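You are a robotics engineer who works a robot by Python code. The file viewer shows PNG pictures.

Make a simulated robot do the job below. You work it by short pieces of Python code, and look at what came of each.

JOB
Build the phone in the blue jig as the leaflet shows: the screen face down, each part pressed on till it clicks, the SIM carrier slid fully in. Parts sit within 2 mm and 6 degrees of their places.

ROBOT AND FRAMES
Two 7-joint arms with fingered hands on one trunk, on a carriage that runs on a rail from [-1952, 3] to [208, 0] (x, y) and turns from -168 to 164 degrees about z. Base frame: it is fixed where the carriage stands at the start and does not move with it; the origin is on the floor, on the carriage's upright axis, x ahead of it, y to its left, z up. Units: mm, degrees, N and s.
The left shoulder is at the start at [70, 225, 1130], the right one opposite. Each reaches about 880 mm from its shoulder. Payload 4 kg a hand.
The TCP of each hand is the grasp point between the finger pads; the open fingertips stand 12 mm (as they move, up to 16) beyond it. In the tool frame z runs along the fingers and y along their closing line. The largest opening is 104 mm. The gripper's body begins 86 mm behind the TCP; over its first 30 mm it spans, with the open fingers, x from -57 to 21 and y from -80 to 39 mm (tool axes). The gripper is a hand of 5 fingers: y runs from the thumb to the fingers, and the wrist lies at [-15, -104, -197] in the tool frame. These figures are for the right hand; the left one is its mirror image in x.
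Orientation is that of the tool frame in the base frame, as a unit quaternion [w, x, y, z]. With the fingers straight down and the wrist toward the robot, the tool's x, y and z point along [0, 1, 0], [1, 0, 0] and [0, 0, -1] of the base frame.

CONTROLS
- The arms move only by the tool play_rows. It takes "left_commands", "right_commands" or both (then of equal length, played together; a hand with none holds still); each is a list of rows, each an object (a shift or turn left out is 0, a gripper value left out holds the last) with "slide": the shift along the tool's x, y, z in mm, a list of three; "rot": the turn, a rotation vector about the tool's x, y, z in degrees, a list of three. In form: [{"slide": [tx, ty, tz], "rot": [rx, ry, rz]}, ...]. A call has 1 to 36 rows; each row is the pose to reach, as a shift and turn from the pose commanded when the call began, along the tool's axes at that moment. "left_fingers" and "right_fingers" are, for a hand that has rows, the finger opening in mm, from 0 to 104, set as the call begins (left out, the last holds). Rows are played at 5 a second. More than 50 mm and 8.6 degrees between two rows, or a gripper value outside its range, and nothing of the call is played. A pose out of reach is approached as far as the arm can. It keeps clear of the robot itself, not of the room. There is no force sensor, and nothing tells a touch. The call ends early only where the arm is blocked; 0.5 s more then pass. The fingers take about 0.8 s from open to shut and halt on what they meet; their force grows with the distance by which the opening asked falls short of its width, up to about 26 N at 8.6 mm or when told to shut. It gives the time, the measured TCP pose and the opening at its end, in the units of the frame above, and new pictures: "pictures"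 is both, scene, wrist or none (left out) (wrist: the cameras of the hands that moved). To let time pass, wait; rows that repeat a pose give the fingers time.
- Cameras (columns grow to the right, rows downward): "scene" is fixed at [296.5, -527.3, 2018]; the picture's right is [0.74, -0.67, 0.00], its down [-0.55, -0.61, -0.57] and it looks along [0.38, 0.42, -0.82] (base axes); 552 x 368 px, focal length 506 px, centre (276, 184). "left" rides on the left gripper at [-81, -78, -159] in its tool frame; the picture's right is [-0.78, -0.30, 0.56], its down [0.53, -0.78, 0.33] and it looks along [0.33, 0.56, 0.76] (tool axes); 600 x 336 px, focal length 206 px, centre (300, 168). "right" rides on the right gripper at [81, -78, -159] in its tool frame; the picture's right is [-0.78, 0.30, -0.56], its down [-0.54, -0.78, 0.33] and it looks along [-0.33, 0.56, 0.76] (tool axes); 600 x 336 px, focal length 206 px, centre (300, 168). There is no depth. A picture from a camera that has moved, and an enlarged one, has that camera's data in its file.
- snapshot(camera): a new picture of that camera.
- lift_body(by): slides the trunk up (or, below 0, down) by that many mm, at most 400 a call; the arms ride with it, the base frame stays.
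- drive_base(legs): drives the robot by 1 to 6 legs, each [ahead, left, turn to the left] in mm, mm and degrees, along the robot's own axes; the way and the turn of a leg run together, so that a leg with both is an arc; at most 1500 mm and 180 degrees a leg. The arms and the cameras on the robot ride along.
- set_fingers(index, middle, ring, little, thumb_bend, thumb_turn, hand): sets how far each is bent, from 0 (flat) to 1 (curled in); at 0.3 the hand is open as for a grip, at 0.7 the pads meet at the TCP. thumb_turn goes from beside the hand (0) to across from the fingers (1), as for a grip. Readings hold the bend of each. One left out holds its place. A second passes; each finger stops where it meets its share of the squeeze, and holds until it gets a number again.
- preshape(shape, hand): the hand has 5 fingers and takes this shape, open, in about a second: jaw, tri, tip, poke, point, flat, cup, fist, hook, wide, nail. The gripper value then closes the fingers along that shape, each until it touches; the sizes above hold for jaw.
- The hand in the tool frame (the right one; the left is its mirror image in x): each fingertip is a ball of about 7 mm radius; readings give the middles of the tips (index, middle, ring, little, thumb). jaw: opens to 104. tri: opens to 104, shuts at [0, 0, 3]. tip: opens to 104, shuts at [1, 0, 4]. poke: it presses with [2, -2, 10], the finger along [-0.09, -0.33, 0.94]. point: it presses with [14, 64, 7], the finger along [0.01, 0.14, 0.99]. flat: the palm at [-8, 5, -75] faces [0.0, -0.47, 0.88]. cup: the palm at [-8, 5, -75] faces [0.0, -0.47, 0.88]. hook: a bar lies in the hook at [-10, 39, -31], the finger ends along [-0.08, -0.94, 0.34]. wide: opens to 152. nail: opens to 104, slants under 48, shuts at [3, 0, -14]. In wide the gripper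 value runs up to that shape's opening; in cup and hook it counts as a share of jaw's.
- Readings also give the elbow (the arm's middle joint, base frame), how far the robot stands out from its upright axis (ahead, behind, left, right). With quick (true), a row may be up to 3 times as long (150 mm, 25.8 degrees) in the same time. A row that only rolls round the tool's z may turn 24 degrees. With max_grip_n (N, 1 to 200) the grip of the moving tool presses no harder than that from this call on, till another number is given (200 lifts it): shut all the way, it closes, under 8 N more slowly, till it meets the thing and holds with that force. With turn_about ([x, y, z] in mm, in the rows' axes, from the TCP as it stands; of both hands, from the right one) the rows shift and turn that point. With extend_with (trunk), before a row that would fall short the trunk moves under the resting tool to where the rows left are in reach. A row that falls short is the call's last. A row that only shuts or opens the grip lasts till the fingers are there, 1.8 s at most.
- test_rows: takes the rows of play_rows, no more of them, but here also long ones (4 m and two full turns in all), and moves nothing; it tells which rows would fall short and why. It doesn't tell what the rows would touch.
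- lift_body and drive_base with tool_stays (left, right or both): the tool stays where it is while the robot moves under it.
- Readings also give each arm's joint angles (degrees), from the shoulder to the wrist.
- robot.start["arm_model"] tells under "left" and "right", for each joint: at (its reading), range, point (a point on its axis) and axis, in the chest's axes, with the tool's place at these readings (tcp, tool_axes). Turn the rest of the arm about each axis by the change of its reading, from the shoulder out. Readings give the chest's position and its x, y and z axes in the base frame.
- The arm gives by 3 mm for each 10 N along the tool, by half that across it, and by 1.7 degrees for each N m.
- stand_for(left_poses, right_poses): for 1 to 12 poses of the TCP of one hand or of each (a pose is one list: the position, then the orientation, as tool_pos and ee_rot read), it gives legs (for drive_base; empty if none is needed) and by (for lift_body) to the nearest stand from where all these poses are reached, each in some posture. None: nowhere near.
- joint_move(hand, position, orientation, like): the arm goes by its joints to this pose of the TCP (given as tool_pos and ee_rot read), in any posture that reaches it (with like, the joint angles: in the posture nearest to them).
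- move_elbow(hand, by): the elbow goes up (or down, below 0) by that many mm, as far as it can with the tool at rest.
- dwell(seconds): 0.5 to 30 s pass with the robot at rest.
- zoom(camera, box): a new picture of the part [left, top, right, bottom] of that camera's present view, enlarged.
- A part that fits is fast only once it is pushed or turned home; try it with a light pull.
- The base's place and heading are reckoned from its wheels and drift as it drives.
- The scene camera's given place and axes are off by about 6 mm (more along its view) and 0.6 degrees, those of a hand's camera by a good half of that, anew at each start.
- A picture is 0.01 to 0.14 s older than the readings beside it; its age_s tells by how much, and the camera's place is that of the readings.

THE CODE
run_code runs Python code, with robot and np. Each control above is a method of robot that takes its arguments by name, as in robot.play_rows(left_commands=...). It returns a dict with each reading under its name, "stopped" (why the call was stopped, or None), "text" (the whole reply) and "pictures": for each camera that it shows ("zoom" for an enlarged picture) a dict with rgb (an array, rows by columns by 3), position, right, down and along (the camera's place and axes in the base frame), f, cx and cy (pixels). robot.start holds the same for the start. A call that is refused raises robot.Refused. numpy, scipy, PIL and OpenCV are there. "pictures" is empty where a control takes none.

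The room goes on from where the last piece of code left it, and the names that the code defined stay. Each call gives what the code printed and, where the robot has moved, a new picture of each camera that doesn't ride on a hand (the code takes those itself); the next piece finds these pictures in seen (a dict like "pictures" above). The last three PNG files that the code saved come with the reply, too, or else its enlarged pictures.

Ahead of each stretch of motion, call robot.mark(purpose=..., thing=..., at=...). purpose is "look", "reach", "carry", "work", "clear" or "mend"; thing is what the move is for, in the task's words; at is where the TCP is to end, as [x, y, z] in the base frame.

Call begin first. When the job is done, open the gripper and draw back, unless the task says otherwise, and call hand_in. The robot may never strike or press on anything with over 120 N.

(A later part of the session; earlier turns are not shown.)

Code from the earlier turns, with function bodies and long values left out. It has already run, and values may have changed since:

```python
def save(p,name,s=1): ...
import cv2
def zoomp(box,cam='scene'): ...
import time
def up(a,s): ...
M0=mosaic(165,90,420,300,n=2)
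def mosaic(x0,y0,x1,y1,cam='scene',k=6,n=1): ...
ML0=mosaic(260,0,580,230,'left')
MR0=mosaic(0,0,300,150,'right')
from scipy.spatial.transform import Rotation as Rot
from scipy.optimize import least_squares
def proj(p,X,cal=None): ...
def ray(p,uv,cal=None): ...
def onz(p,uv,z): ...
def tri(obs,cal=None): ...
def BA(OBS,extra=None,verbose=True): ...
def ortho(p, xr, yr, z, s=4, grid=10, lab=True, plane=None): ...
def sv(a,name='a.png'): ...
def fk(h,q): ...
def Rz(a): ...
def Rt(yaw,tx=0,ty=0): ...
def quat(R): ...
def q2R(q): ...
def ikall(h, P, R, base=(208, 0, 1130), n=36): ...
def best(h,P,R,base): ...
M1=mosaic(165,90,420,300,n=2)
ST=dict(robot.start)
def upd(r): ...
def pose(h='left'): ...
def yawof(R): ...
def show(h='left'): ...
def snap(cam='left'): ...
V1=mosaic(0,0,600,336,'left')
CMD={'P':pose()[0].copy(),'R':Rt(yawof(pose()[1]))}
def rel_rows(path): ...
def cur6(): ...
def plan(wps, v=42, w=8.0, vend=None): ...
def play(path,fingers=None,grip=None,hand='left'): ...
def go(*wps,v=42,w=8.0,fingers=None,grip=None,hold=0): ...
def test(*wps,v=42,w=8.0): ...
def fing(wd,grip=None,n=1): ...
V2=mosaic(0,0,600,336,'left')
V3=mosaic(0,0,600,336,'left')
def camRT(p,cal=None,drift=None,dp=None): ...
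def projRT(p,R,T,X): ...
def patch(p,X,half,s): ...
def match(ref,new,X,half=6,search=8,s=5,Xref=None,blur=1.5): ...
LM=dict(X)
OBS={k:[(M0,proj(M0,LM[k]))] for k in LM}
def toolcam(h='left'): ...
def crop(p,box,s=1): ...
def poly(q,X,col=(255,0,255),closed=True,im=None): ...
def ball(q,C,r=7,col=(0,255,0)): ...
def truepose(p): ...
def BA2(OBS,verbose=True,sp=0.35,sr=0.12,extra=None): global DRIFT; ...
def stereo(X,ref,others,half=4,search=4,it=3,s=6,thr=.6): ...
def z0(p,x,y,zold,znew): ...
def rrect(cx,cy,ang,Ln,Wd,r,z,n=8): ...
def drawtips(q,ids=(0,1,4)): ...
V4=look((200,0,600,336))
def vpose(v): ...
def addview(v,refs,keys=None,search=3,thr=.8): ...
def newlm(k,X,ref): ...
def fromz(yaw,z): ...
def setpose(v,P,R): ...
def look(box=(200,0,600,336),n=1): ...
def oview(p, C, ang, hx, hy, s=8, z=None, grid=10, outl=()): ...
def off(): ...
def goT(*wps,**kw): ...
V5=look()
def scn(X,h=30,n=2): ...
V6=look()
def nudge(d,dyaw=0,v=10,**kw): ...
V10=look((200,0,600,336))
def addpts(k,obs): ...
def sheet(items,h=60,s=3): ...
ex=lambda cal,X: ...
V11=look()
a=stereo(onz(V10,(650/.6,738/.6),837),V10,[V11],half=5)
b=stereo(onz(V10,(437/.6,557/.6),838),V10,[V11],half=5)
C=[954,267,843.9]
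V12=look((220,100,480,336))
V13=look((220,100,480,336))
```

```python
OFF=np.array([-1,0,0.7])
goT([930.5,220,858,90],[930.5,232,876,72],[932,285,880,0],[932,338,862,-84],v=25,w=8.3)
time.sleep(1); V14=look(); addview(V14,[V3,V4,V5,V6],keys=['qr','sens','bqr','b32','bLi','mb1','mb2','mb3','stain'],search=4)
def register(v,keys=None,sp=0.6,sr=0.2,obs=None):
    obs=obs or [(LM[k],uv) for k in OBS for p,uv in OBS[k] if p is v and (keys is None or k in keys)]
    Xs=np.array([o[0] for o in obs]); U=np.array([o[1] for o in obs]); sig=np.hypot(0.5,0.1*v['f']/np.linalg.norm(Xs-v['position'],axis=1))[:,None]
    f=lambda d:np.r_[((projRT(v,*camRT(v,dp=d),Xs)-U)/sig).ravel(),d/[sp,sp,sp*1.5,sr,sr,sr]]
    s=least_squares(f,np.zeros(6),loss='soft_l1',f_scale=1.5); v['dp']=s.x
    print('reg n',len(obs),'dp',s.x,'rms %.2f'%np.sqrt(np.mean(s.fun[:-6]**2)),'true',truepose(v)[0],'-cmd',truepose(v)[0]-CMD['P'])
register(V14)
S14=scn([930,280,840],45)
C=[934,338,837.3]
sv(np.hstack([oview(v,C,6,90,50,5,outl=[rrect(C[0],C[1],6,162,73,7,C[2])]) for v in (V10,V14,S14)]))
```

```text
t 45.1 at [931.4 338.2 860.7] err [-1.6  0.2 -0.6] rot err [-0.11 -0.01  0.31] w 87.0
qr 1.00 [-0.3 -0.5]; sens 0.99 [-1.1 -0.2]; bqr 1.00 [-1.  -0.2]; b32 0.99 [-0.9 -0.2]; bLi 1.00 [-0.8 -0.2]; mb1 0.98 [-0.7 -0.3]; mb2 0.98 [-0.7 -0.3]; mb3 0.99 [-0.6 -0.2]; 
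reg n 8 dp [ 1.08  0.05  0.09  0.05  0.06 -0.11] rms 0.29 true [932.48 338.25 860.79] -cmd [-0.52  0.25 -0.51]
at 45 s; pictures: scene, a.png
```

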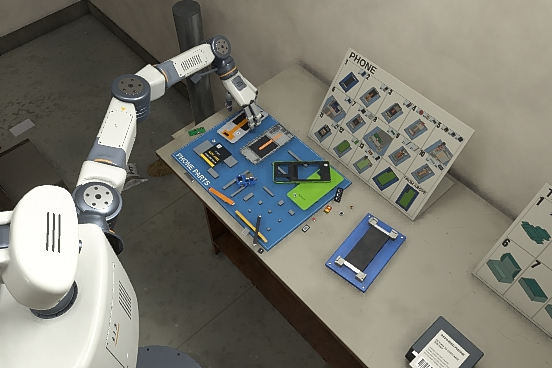

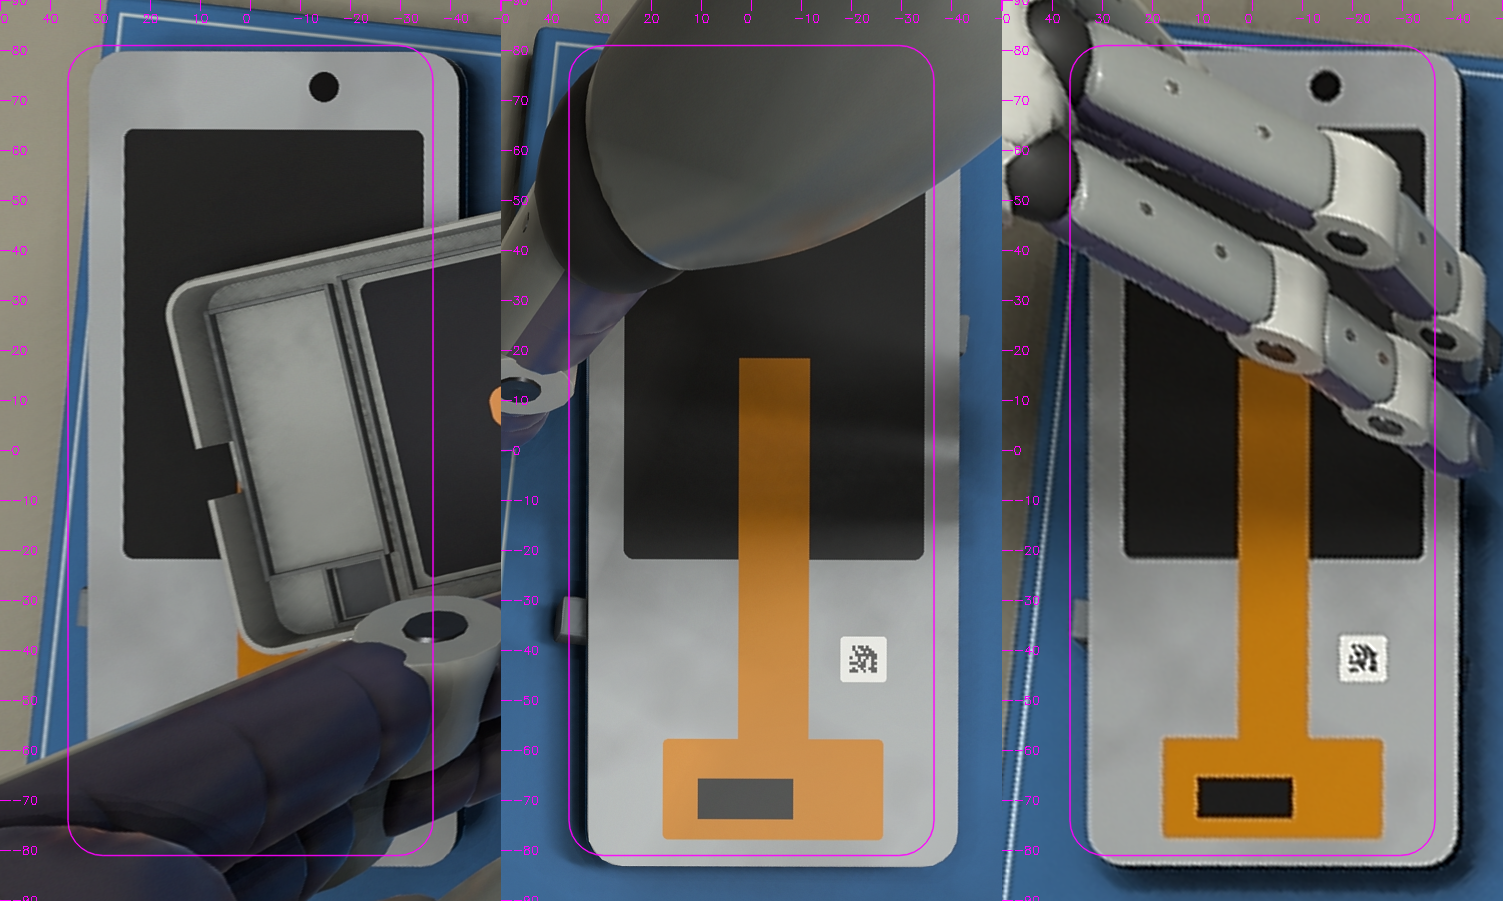

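```python
JC=np.mean([LM[k] for k in('sNL','sFL','sFR','sNR')],0); d=(LM['sFL']-LM['sNL'])+(LM['sFR']-LM['sNR']); JA=np.degrees(np.arctan2(d[1],d[0])); d2=(LM['sFL']-LM['sFR'])+(LM['sNL']-LM['sNR'])
print(JC,JA,np.degrees(np.arctan2(d2[1],d2[0]))-90,np.linalg.norm(d)/2,np.linalg.norm(d2)/2)
def J(a,l,z): return np.array([JC[0],JC[1],0])+Rz(JA)@np.array([a,l,0])+[0,0,z]
def toJ(X): X=np.array(X,float); return np.r_[(Rz(JA).T@(X-JC))[:2],X[2]]
sv(np.vstack([np.hstack([oview(v,J(a,0,842),JA,20,50,6.4) for v in (V1,MR0,M1)]) for a in(75,-75)]+[np.hstack([oview(v,J(a,0,842),JA,20,50,6.4) for v in (V2,ML0,M1)]) for a in(75,-75)]))
```

```text
[ 886.65 -226.39  832.47] 8.194608179148053 8.09633556862434 185.75221277785434 104.78839420518389
at 45 s; pictures: a.png
```

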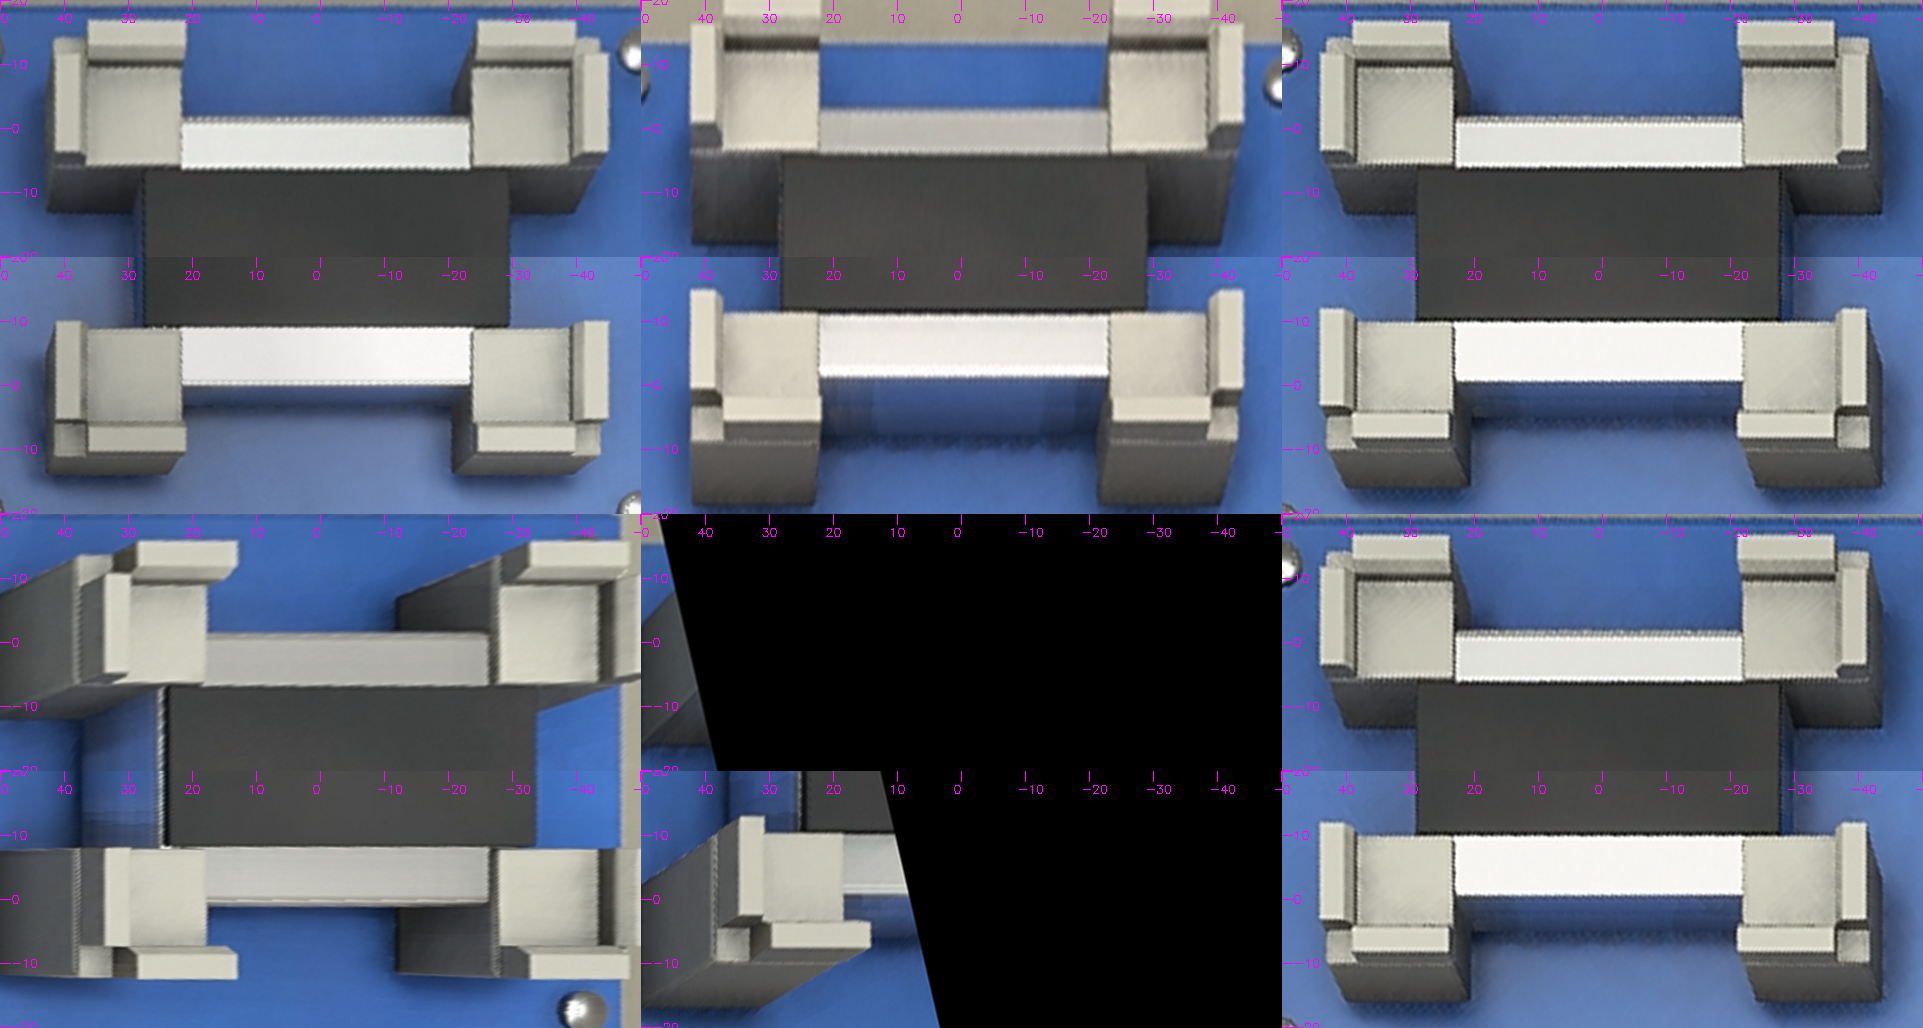

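```python
from scipy.ndimage import map_coordinates,gaussian_filter1d
def edgepts(v,A,B,r=1.5,step=1.0,pol=0,sm=1.2,mask=None):
    # samples along the 3D segment A-B; searches the image edge along its normal (left of A->B in the world is +)
    n=max(int(np.linalg.norm(B-A)/step),2); t=(np.arange(n)+.5)/n; X=A+np.outer(t,B-A)
    d=(B-A)/np.linalg.norm(B-A); nw=np.array([-d[1],d[0],0]); U=proj(v,X); T=proj(v,X+d)-U; T/=np.linalg.norm(T,axis=1)[:,None]
    N=np.stack([-T[:,1],T[:,0]],1); k=((proj(v,X+nw)-U)*N).sum(1); N*=np.sign(k)[:,None]; k=abs(k)
    m=int(max(r*k.mean(),3)); s=np.arange(-m-3,m+3.01,.5); prof=0
    for o in(-1.5,0,1.5):
        Q=U[:,None]+s[None,:,None]*N[:,None]+o*T[:,None]; prof=prof+cv2.remap(v['rgb'],Q[...,0].astype(np.float32),Q[...,1].astype(np.float32),cv2.INTER_LINEAR).astype(float)/3
    g=gaussian_filter1d(prof,sm*2,axis=1,order=1)*2
    sc=np.linalg.norm(g,axis=2) if pol==0 else np.maximum(pol*g.sum(2),0)/1.7
    sc[:,:6]=0; sc[:,-6:]=0; i=sc.argmax(1); i=np.clip(i,1,len(s)-2); a,b,c=[sc[np.arange(n),i+j] for j in(-1,0,1)]
    ds=s[i]+.25*(a-c)/(a-2*b+c-1e-9); h,w=v['rgb'].shape[:2]
    ok=(b>1.5)&(a>0)&(c>0)&(U[:,0]>m)&(U[:,0]<w-m)&(U[:,1]>m)&(U[:,1]<h-m)
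    return t[ok],(U+ds[:,None]*N)[ok],N[ok],k[ok]
def fitedges(views,model,x0,prior,rs=(2,1,.6),verbose=True,cam=False):
    # model(x,v) -> list of (A,B,pol);  cam=True: x is the view's own correction
    x=np.array(x0,float); x00=x.copy()
    for r in rs:
        data=[]
        for v in views:
            if cam: v['dp']=x
            for j,(A,B,pol) in enumerate(model(x,v)): data.append((v,j)+edgepts(v,A,B,r,pol=pol))
        def f(x):
            out=[]; cache={}
            for v,j,t,U,N,k in data:
                if id(v) not in cache: cache[id(v)]=(model(x,v),camRT(v,dp=x if cam else None))
                m,RT=cache[id(v)]; A,B,_=m[j]; out.append(((projRT(v,*RT,A+np.outer(t,B-A))-U)*N).sum(1)/k/.15)
            return np.r_[np.concatenate(out),(x-x00)/prior*3]
        s=least_squares(f,x,loss='cauchy',f_scale=1.0); x=s.x
    if cam: views[0]['dp']=x
    res=s.fun[:-len(x)]*.15
    if verbose: print('fit',x,'n',len(res),'inl %.2f'%np.mean(abs(res)<.25),'mad %.2f'%np.median(abs(res)))
    return x
def frame(cx,cy,ang):
    R=Rz(ang); return lambda a,l,z:np.array([cx,cy,z])+R@np.array([a,l,0.])
def boxsegs(F,a0,a1,l0,l1,z,pol=0,sides='tlbr',m=1.0):
    # counter-clockwise: + side of each segment is the inside; pol=+1 inside brighter
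    S={'t':(F(a1,l0+m,z),F(a1,l1-m,z)),'l':(F(a1-m,l1,z),F(a0+m,l1,z)),'b':(F(a0,l1-m,z),F(a0,l0+m,z)),'r':(F(a0+m,l0,z),F(a1-m,l0,z))}
    return [S[k]+(pol,) for k in sides]
def jigmodel(x,v):
    cx,cy,ang,zp,zw,hw,hl,th,pw,pl=x; F=frame(cx,cy,ang); S=[]
    S+=boxsegs(F,-pl,pl,-20,20,zp,-1,'tb')
    for sa in(1,-1):
        for sl in(1,-1):
            a=sorted([sa*(hl-15),sa*hl]); l=sorted([sl*hw,sl*(hw+th)]); S+=boxsegs(F,*a,*l,zw,1,'lr',2)
            a=sorted([sa*hl,sa*(hl+th)]); l=sorted([sl*(hw-15),sl*hw]); S+=boxsegs(F,*a,*l,zw,1,'tb',2)
    return S
xj=fitedges([V1,V2,MR0,M1,ML0],jigmodel,[JC[0],JC[1],8.15,845.8,849.3,37.5,82,4,28.5,67],np.ones(10)*3,rs=(1.5,1,.7))
JC[:2]=xj[:2]; JA=xj[2]
def drawsegs(q,S,col=(255,0,255)):
    for A,B,_ in S: poly(q,np.array([A,B]),col,False)
def around(v,Xc,hpx,s=1,hpy=None):
    u,w=proj(v,np.array(Xc,float)); hpy=hpy or hpx; q=dict(v); q['rgb']=cv2.copyMakeBorder(v['rgb'],1500,1500,1500,1500,cv2.BORDER_CONSTANT); q['cx']+=1500; q['cy']+=1500
    return crop(q,(u+1500-hpx,w+1500-hpy,int(u+1500-hpx)+2*hpx,int(w+1500-hpy)+2*hpy),s)
ims=[]
for v in (V1,V2):
    q=around(v,J(0,0,846),380,2,200); drawsegs(q,jigmodel(xj,v)); ims.append(q['rgb'])
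sv(np.vstack(ims))
```

```text
fit [ 885.57 -226.64    8.18  847.55  850.09   38.63   82.18    3.77   28.5    66.68] n 913 inl 0.75 mad 0.09
at 45 s; pictures: a.png
```

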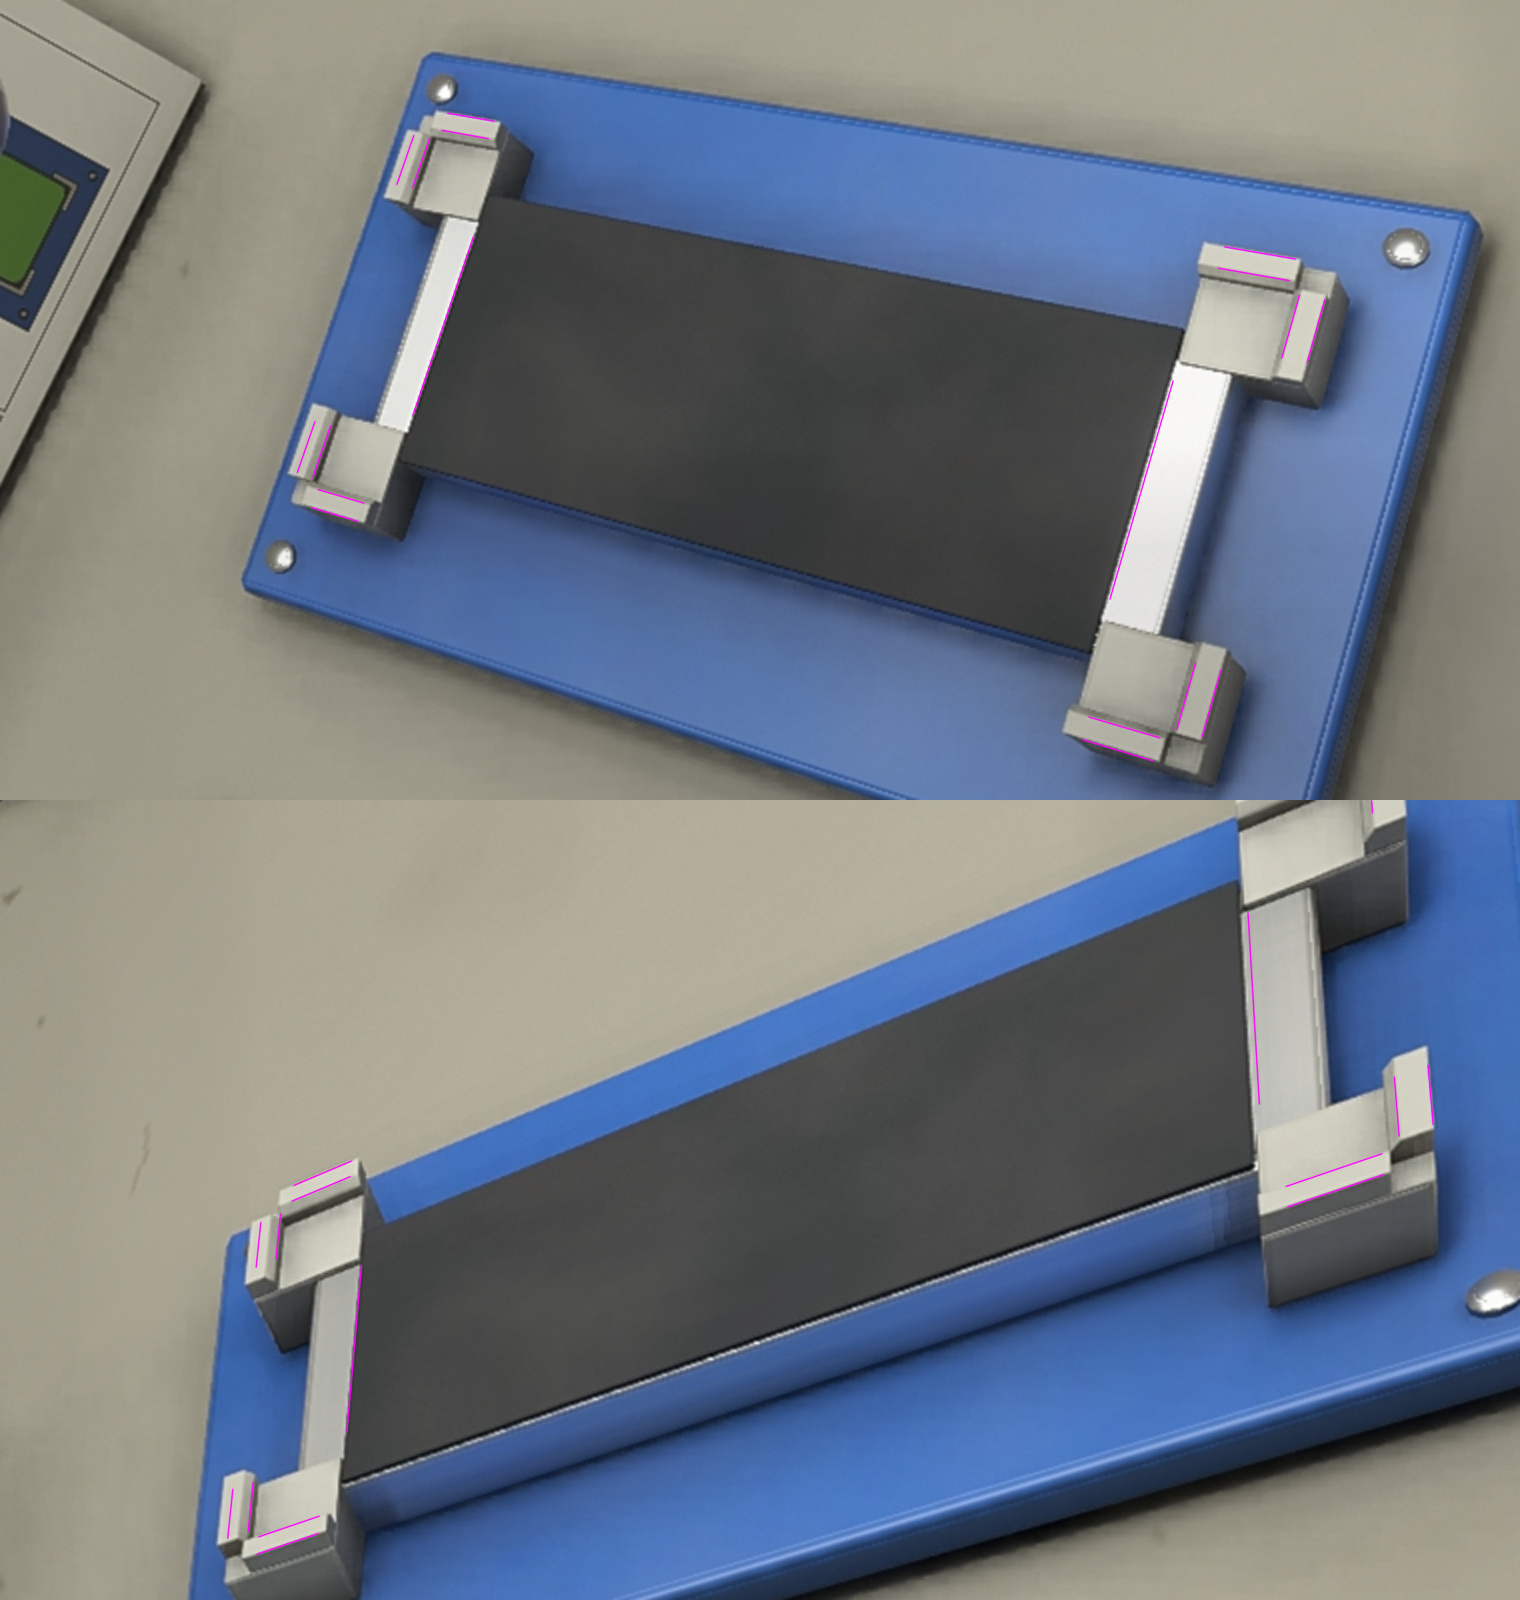

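```python
def padmodel(x,v):
    cx,cy,ang,zp,pw,pl=x; F=frame(cx,cy,ang); return boxsegs(F,-pl,pl,-20,20,zp,-1,'tb')+boxsegs(F,-pl+5,pl-5,-pw,pw,zp,-1,'lr')
xp=fitedges([V1,V2,MR0,M1],padmodel,[886.65,-226.39,8.15,845.8,28.5,66.7],np.ones(6)*3,rs=(1.2,.8,.6))
JC[:2]=xp[:2]; JA=xp[2]
print(stereo(J(66.7,28.5,845.8),V1,[V2,MR0,M1],half=2,search=2),stereo(J(-66.7,-28.5,845.8),V1,[V2,MR0,M1],half=2,search=2))
OFF=np.array([-0.6,0.9,-0.5])
goT([932.8,333.3,839.7,-84.15],v=9,hold=1)
time.sleep(1); V15=look(); addview(V15,[V14],keys=['qr','sens','bqr','b32','bLi','mb1','mb2','mb3','stain'],search=4); register(V15)
q=crop(V15,(100,700,1400,1900)); drawtips(q); sv(cv2.resize(q['rgb'],None,fx=.8,fy=.8))
```

```text
fit [ 886.5  -226.5     8.15  845.82   28.63   66.78] n 1089 inl 0.97 mad 0.08
[ 948.59 -190.37  846.16] err 1.56 [0.99, 1.0, 1.0]
[ 824.96 -264.69  845.81] err 0.65 [0.98, 0.97, 0.95]
[ 948.59 -190.37  846.16] [ 824.96 -264.69  845.81]
t 46.3 at [931.8 332.  841.3] err [-1.6 -0.4  1.1] rot err [-0.12  0.11 -0.23] w 87.0
qr 1.00 [-0.9 -1.7]; sens 0.99 [-0.5 -0.4]; bqr 1.00 [-0.6 -0.5]; b32 0.99 [-0.6 -0.4]; bLi 1.00 [-0.7 -0.4]; mb2 0.99 [-1.  -0.8]; mb3 0.99 [-0.9 -0.6]; 
reg n 7 dp [ 0.49  0.73 -0.02  0.06  0.01  0.13] rms 0.33 true [932.29 332.73 841.28] -cmd [-1.11  0.33  1.08]
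at 46 s; pictures: scene, a.png
```

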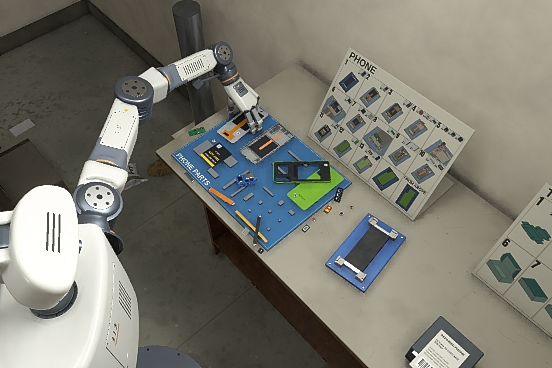

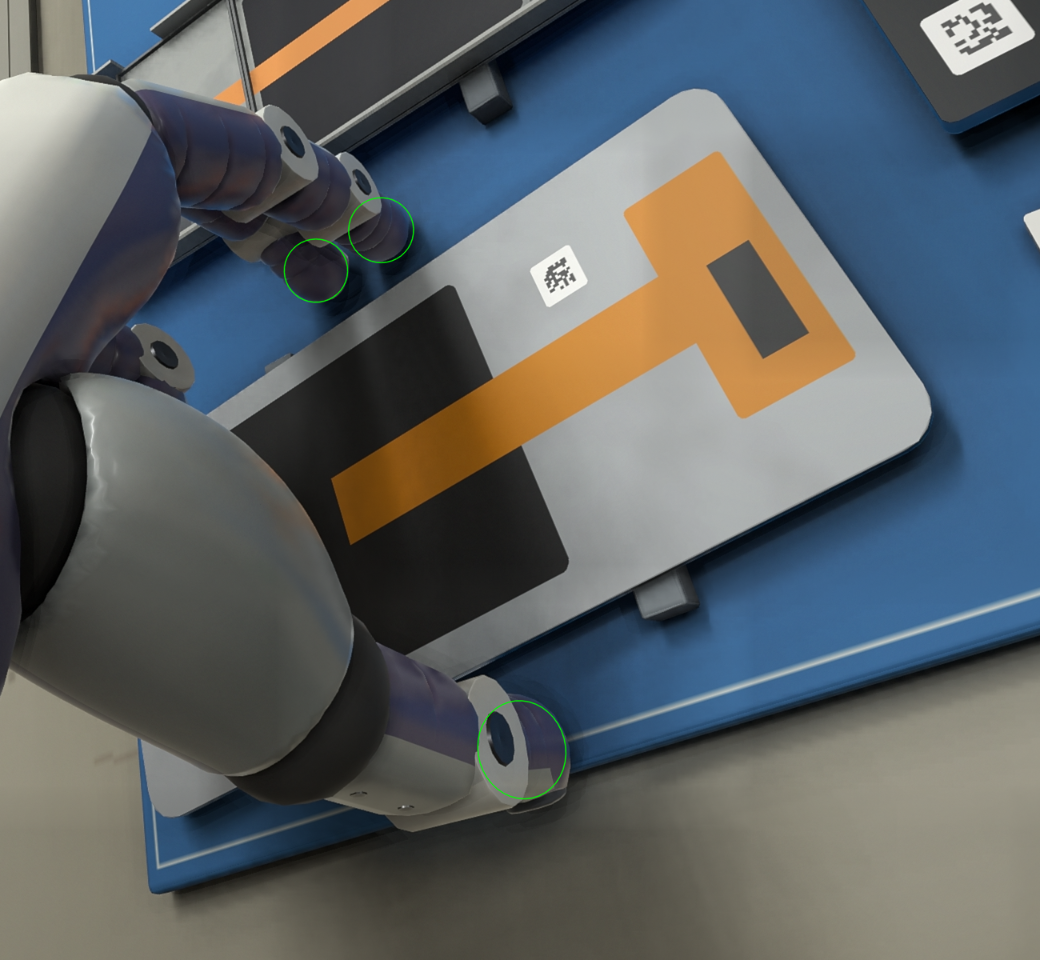

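```python
def T4(P,R): T=np.eye(4); T[:3,:3]=R; T[:3,3]=P; return T
def TP(x,y,z,ang): return T4([x,y,z],Rz(ang))
def tr(T,X): return np.asarray(X,float)@T[:3,:3].T+T[:3,3]
def dT(T,d): return T4(T[:3,3]+d[:3],cv2.Rodrigues(np.radians(np.array(d[3:6],float)))[0]@T[:3,:3])
def desc(T):
    e=Rot.from_matrix(T[:3,:3]).as_euler('ZYX',degrees=True); return np.r_[T[:3,3],e]
def descJ(T):
    d=desc(T); return np.r_[toJ(d[:3]),(d[3]-JA+180)%360-180,d[4:]]
def ppatch(v,T,X,half,s):
    g=np.arange(-int(half*s),int(half*s)+1)/s; B,A=np.meshgrid(-g,-g); P=tr(T,np.stack([X[0]+A,X[1]+B,np.full_like(A,X[2])],-1)); uv=proj(v,P).astype(np.float32)
    return cv2.remap(v['rgb'],uv[...,0],uv[...,1],cv2.INTER_LINEAR)
PARTS={}
def addfeat(name,v,T,pts,half=4):
    for X in pts:
        X=np.array(list(X)+[0]*(3-len(X)),float); PARTS.setdefault(name,[]).append((X,half,cv2.GaussianBlur(ppatch(v,T,X,half,8),(0,0),1.5)))
def corr(name,v,T,search=3,thr=.85,sel=None):
    out={}; s=8
    for X,half,a in PARTS[name]:
        if sel and not sel(X): continue
        uv=proj(v,tr(T,X)); h,w=v['rgb'].shape[:2]
        if not(10<uv[0]<w-10 and 10<uv[1]<h-10): continue
        b=cv2.GaussianBlur(ppatch(v,T,X,half+search,s),(0,0),1.5); m=cv2.matchTemplate(b,a,cv2.TM_CCOEFF_NORMED); i,j=np.unravel_index(np.argmax(m),m.shape)
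        if i in(0,m.shape[0]-1) or j in(0,m.shape[1]-1) or m[i,j]<thr: continue
        di=.5*(m[i-1,j]-m[i+1,j])/(m[i-1,j]-2*m[i,j]+m[i+1,j]); dj=.5*(m[i,j-1]-m[i,j+1])/(m[i,j-1]-2*m[i,j]+m[i,j+1]); c=(m.shape[0]-1)/2
        k=tuple(X.round(2))
        if k not in out or m[i,j]>out[k][2]: out[k]=(X,proj(v,tr(T,X+[-(i+di-c)/s,-(j+dj-c)/s,0])),m[i,j])
    return list(out.values())
def locate(name,views,T,prior=(5,5,3,3,3,5),search=4,thr=.85,sel=None):
    T0=T; d=np.zeros(6)
    for sr in(search,1.5):
        C=[(v,corr(name,v,dT(T0,d),sr,thr,sel)) for v in views]; C=[(v,camRT(v),np.array([c[0] for c in cs]),np.array([c[1] for c in cs])) for v,cs in C if cs]
        if not C: print('no features'); return T0
        f=lambda d:np.r_[np.concatenate([((projRT(v,*RT,tr(dT(T0,d),X))-U)/(.1*v['f']/np.linalg.norm(T0[:3,3]-RT[1]))/(2 if v['cam']=='scene' else 1)).ravel() for v,RT,X,U in C]),d/prior]
        s=least_squares(f,d,loss='soft_l1'); d=s.x
    T=dT(T0,d); print(name,'n',[len(c[2]) for c in C],'rms %.2f mm'%(.1*np.sqrt(np.mean(s.fun[:-6]**2))),desc(T),'sd',np.sqrt(np.diag(np.linalg.inv(s.jac.T@s.jac)))); return T
def scrmodel(x,v):
    cx,cy,ang,hl,hw=x; F=frame(cx,cy,ang)
    if v is V10: return boxsegs(F,20,hl,-hw,hw,837.3,1,'tl',9)
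    return boxsegs(F,-hl,10,-hw,hw,837.3,1,'lbr',9)
xs=fitedges([V10,V14,V15],scrmodel,[932.8,333.3,5.85,81.5,37],np.ones(5)*3,rs=(1.2,.7))
Tscr=TP(xs[0],xs[1],837.3,xs[2])
spts=[(20,7),(20,-7),(-20.2,30),(-20.2,-30),(-20.2,7),(-20.2,-7),(-40,-18),(-56,7),(-56,-7),(-56,22),(-56,-22),(-76,22),(-76,-22),(-64,15),(-72,15),(-64,-4),(-72,-4)]
addfeat('scr',V15,Tscr,spts,3.5); addfeat('scr',V10,Tscr,[(74.5,-10),(66,30),(66,-30)],4.5)
nudge([0,0,-1.8]); fing(0,5,n=2)
robot.mark(purpose='carry',thing='screen',at=[886.5,-226.5,850])
nudge([0,0,24],v=8); time.sleep(1)
V16=look(); addview(V16,[V14,V15],keys=['qr','sens','bqr','b32','bLi','mb1','mb2','mb3','stain'],search=4); register(V16)
T=locate('scr',[V16,scn([932,333,860],40)],dT(Tscr,[0,0,24,0,0,0]))
H=np.linalg.inv(T4(*truepose(V16)))@T; print(H[:3,3],ST['left_fingertips'])
q=crop(V16,(100,700,1400,1900)); drawtips(q); sv(cv2.resize(q['rgb'],None,fx=.8,fy=.8))
```

```text
fit [932.77 333.33   5.79  81.49  37.03] n 503 inl 1.00 mad 0.01
t 46.8 at [933.6 331.6 839.9] err [ 0.2 -0.8  1.5] rot err [-0.12  0.11 -0.23] w 86.9
w 69.0 [[-8.7, 44.5, 3.2], [8.9, 45.2, 3.7], [24.1, -7.6, -58.7], [37.0, -8.6, -64.3], [-0.7, -40.9, 3.0]] [-1.6 -0.3  1.3]
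t 49.9 at [933.3 334.4 863.7] err [-0.1  2.   1.3] rot err [-0.12  0.11 -0.23] w 68.1
qr 1.00 [ 0.2 -1.3]; sens 0.99 [0.3 0.5]; bqr 1.00 [0.2 0.3]; b32 0.99 [0.1 0.4]; bLi 1.00 [-0.   0.4]; mb1 1.00 [-0.4 -0.2]; mb2 0.99 [-0.4 -0.2]; mb3 0.99 [-0.2 -0.1]; 
reg n 8 dp [-0.36 -0.32 -0.27  0.09 -0.03  0.14] rms 0.31 true [932.94 334.08 863.43] -cmd [-0.46  1.68  1.03]
scr n [17, 17] rms 0.03 mm [933.67 332.13 861.28   5.5    1.65  -0.02] sd [0.02 0.04 0.06 0.13 0.06 0.04]
[0.53 2.01 2.15] [[-8.7, 44.5, 3.2], [8.9, 44.7, 3.0], [25.3, -6.5, -63.1], [37.1, -5.7, -69.1], [-0.7, -40.9, 3.0]]
at 50 s; pictures: scene, a.png
```

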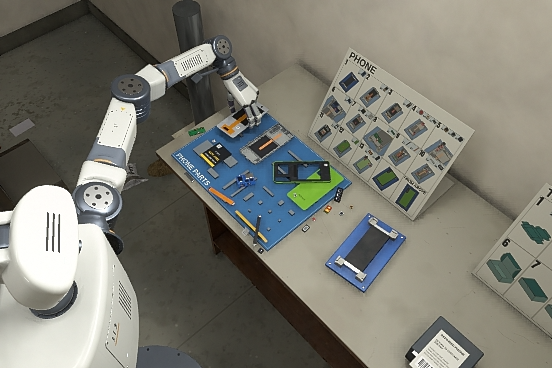

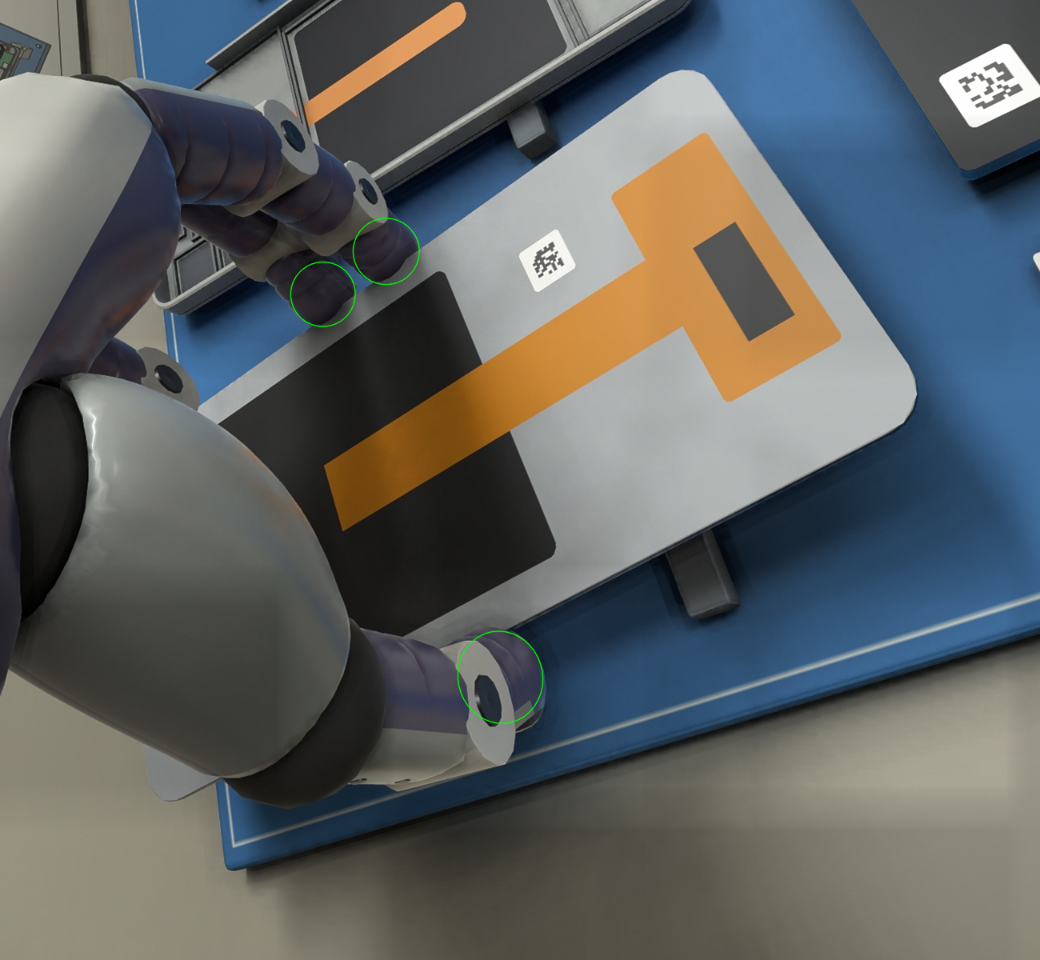

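```python
def p6(T):
    R=T[:3,:3]; y0=yawof(R); c=cur6()[3]; y0=c+(y0-c+180)%360-180
    s=least_squares(lambda a:Rot.from_matrix(Rt(*a).T@R).as_rotvec(),[y0,0,0]); return np.r_[T[:3,3],s.x]
def TJ(a,l,z,ang=0): return T4(J(a,l,z),Rz(JA+ang))
def handfor(Tp,H): return p6(Tp@np.linalg.inv(H))
g=handfor(TJ(0,0,857),H); print(g)
OFF=np.array([-0.5,0,0.7])
goT([925,290,885]+list(g[3:]),[892,-170,885]+list(g[3:]),list(g),v=36,hold=1); show()
time.sleep(1); V17=look(); S17=scn(J(0,0,850),42)
T=locate('scr',[V17],T4(*truepose(V17))@H); print(descJ(T))
T=locate('scr',[S17],T); print(descJ(T))
sv(crop(V17,(100,700,1400,1900))['rgb']); sv(up(S17['rgb'],2),'b.png')
```

```text
[ 885.62 -224.6   859.14  -81.59   -0.02    1.57]
t 53.8 at [ 884.9 -223.2  861. ] err [-1.22  1.4   2.56] rot err [-0.09 -0.16  0.08] w 69.0
t 53.8 left [ 884.9 -223.2  861. ] yaw -81.51 z-axis [0.0299, 0.0022, -0.9995] w 69.0 tri 
 q [77.8, 42.4, -82.0, 70.9, 93.1, -51.2, -22.1] elbow [721.5, 161.6, 1076.0] chest [196.9, -1.9, 1131.4] 
 tips [[-8.5, 43.8, 4.0], [8.9, 44.7, 3.0], [25.1, -5.0, -64.2], [37.1, -5.7, -69.1], [0.7, -40.7, 3.1]]
scr n [17] rms 0.02 mm [ 886.34 -225.06  858.52    7.98   -1.65    0.19] sd [0.05 0.06 0.12 0.17 0.14 0.06]
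[  0.04   1.45 858.52  -0.16  -1.65   0.19]
scr n [16] rms 0.02 mm [ 886.6  -224.44  857.66    7.92   -1.65    0.19] sd [1.03 0.53 2.02 0.39 0.28 0.11]
[  0.4    2.03 857.66  -0.23  -1.65   0.19]
at 54 s; pictures: scene, a.png, b.png
```

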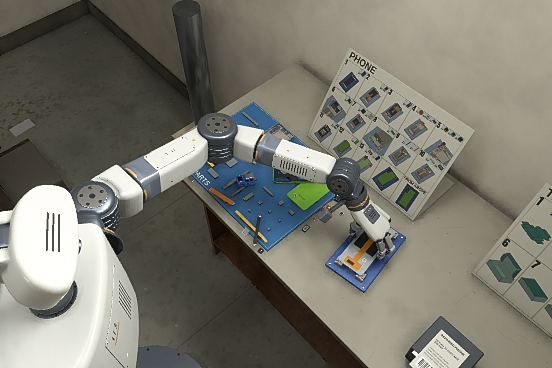

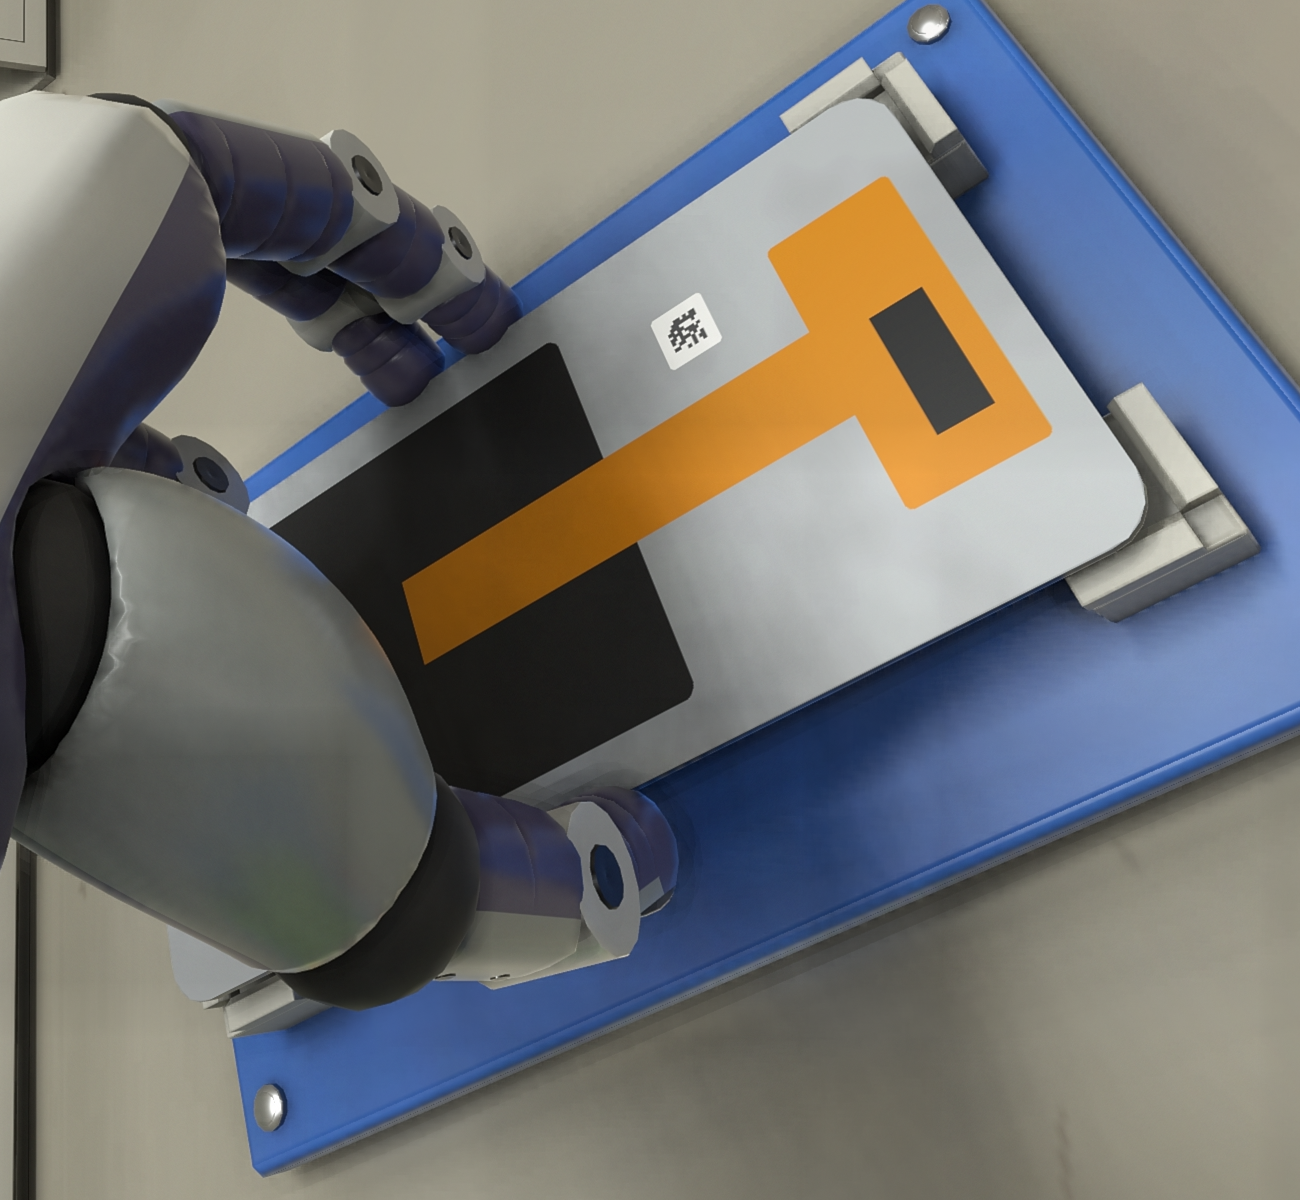

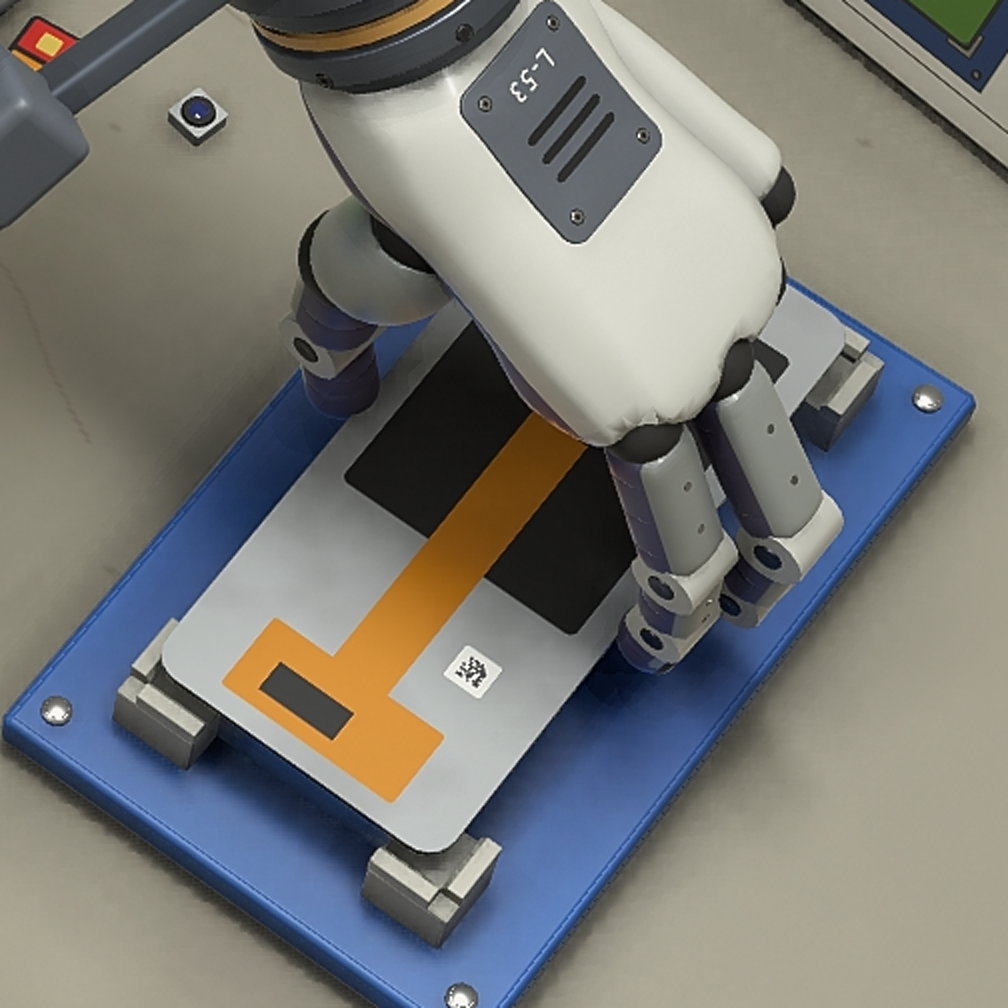

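```python
addview(V17,[V1,MR0,M0],keys=['sNL','sFL','sFR','sNR','camS','camG','motor','spk'],search=3,thr=.7); register(V17)
sv(np.vstack([np.hstack([oview(v,J(a,l,850),JA,14,16,14,grid=5) for v in (V17,V1,S17,V2)]) for a,l in((-77,33),(-77,-33))]))
```

```text
sNL 0.96 [-0.4 -0.7]; sFL 0.98 [ 1.  -0.7]; sNR 0.95 [-0.1 -1.5]; 
reg n 3 dp [ 0.34  0.6  -1.2   0.03  0.03  0.01] rms 0.69 true [ 885.24 -222.6   859.8 ] -cmd [-0.88  2.    1.36]
at 54 s; pictures: a.png
```

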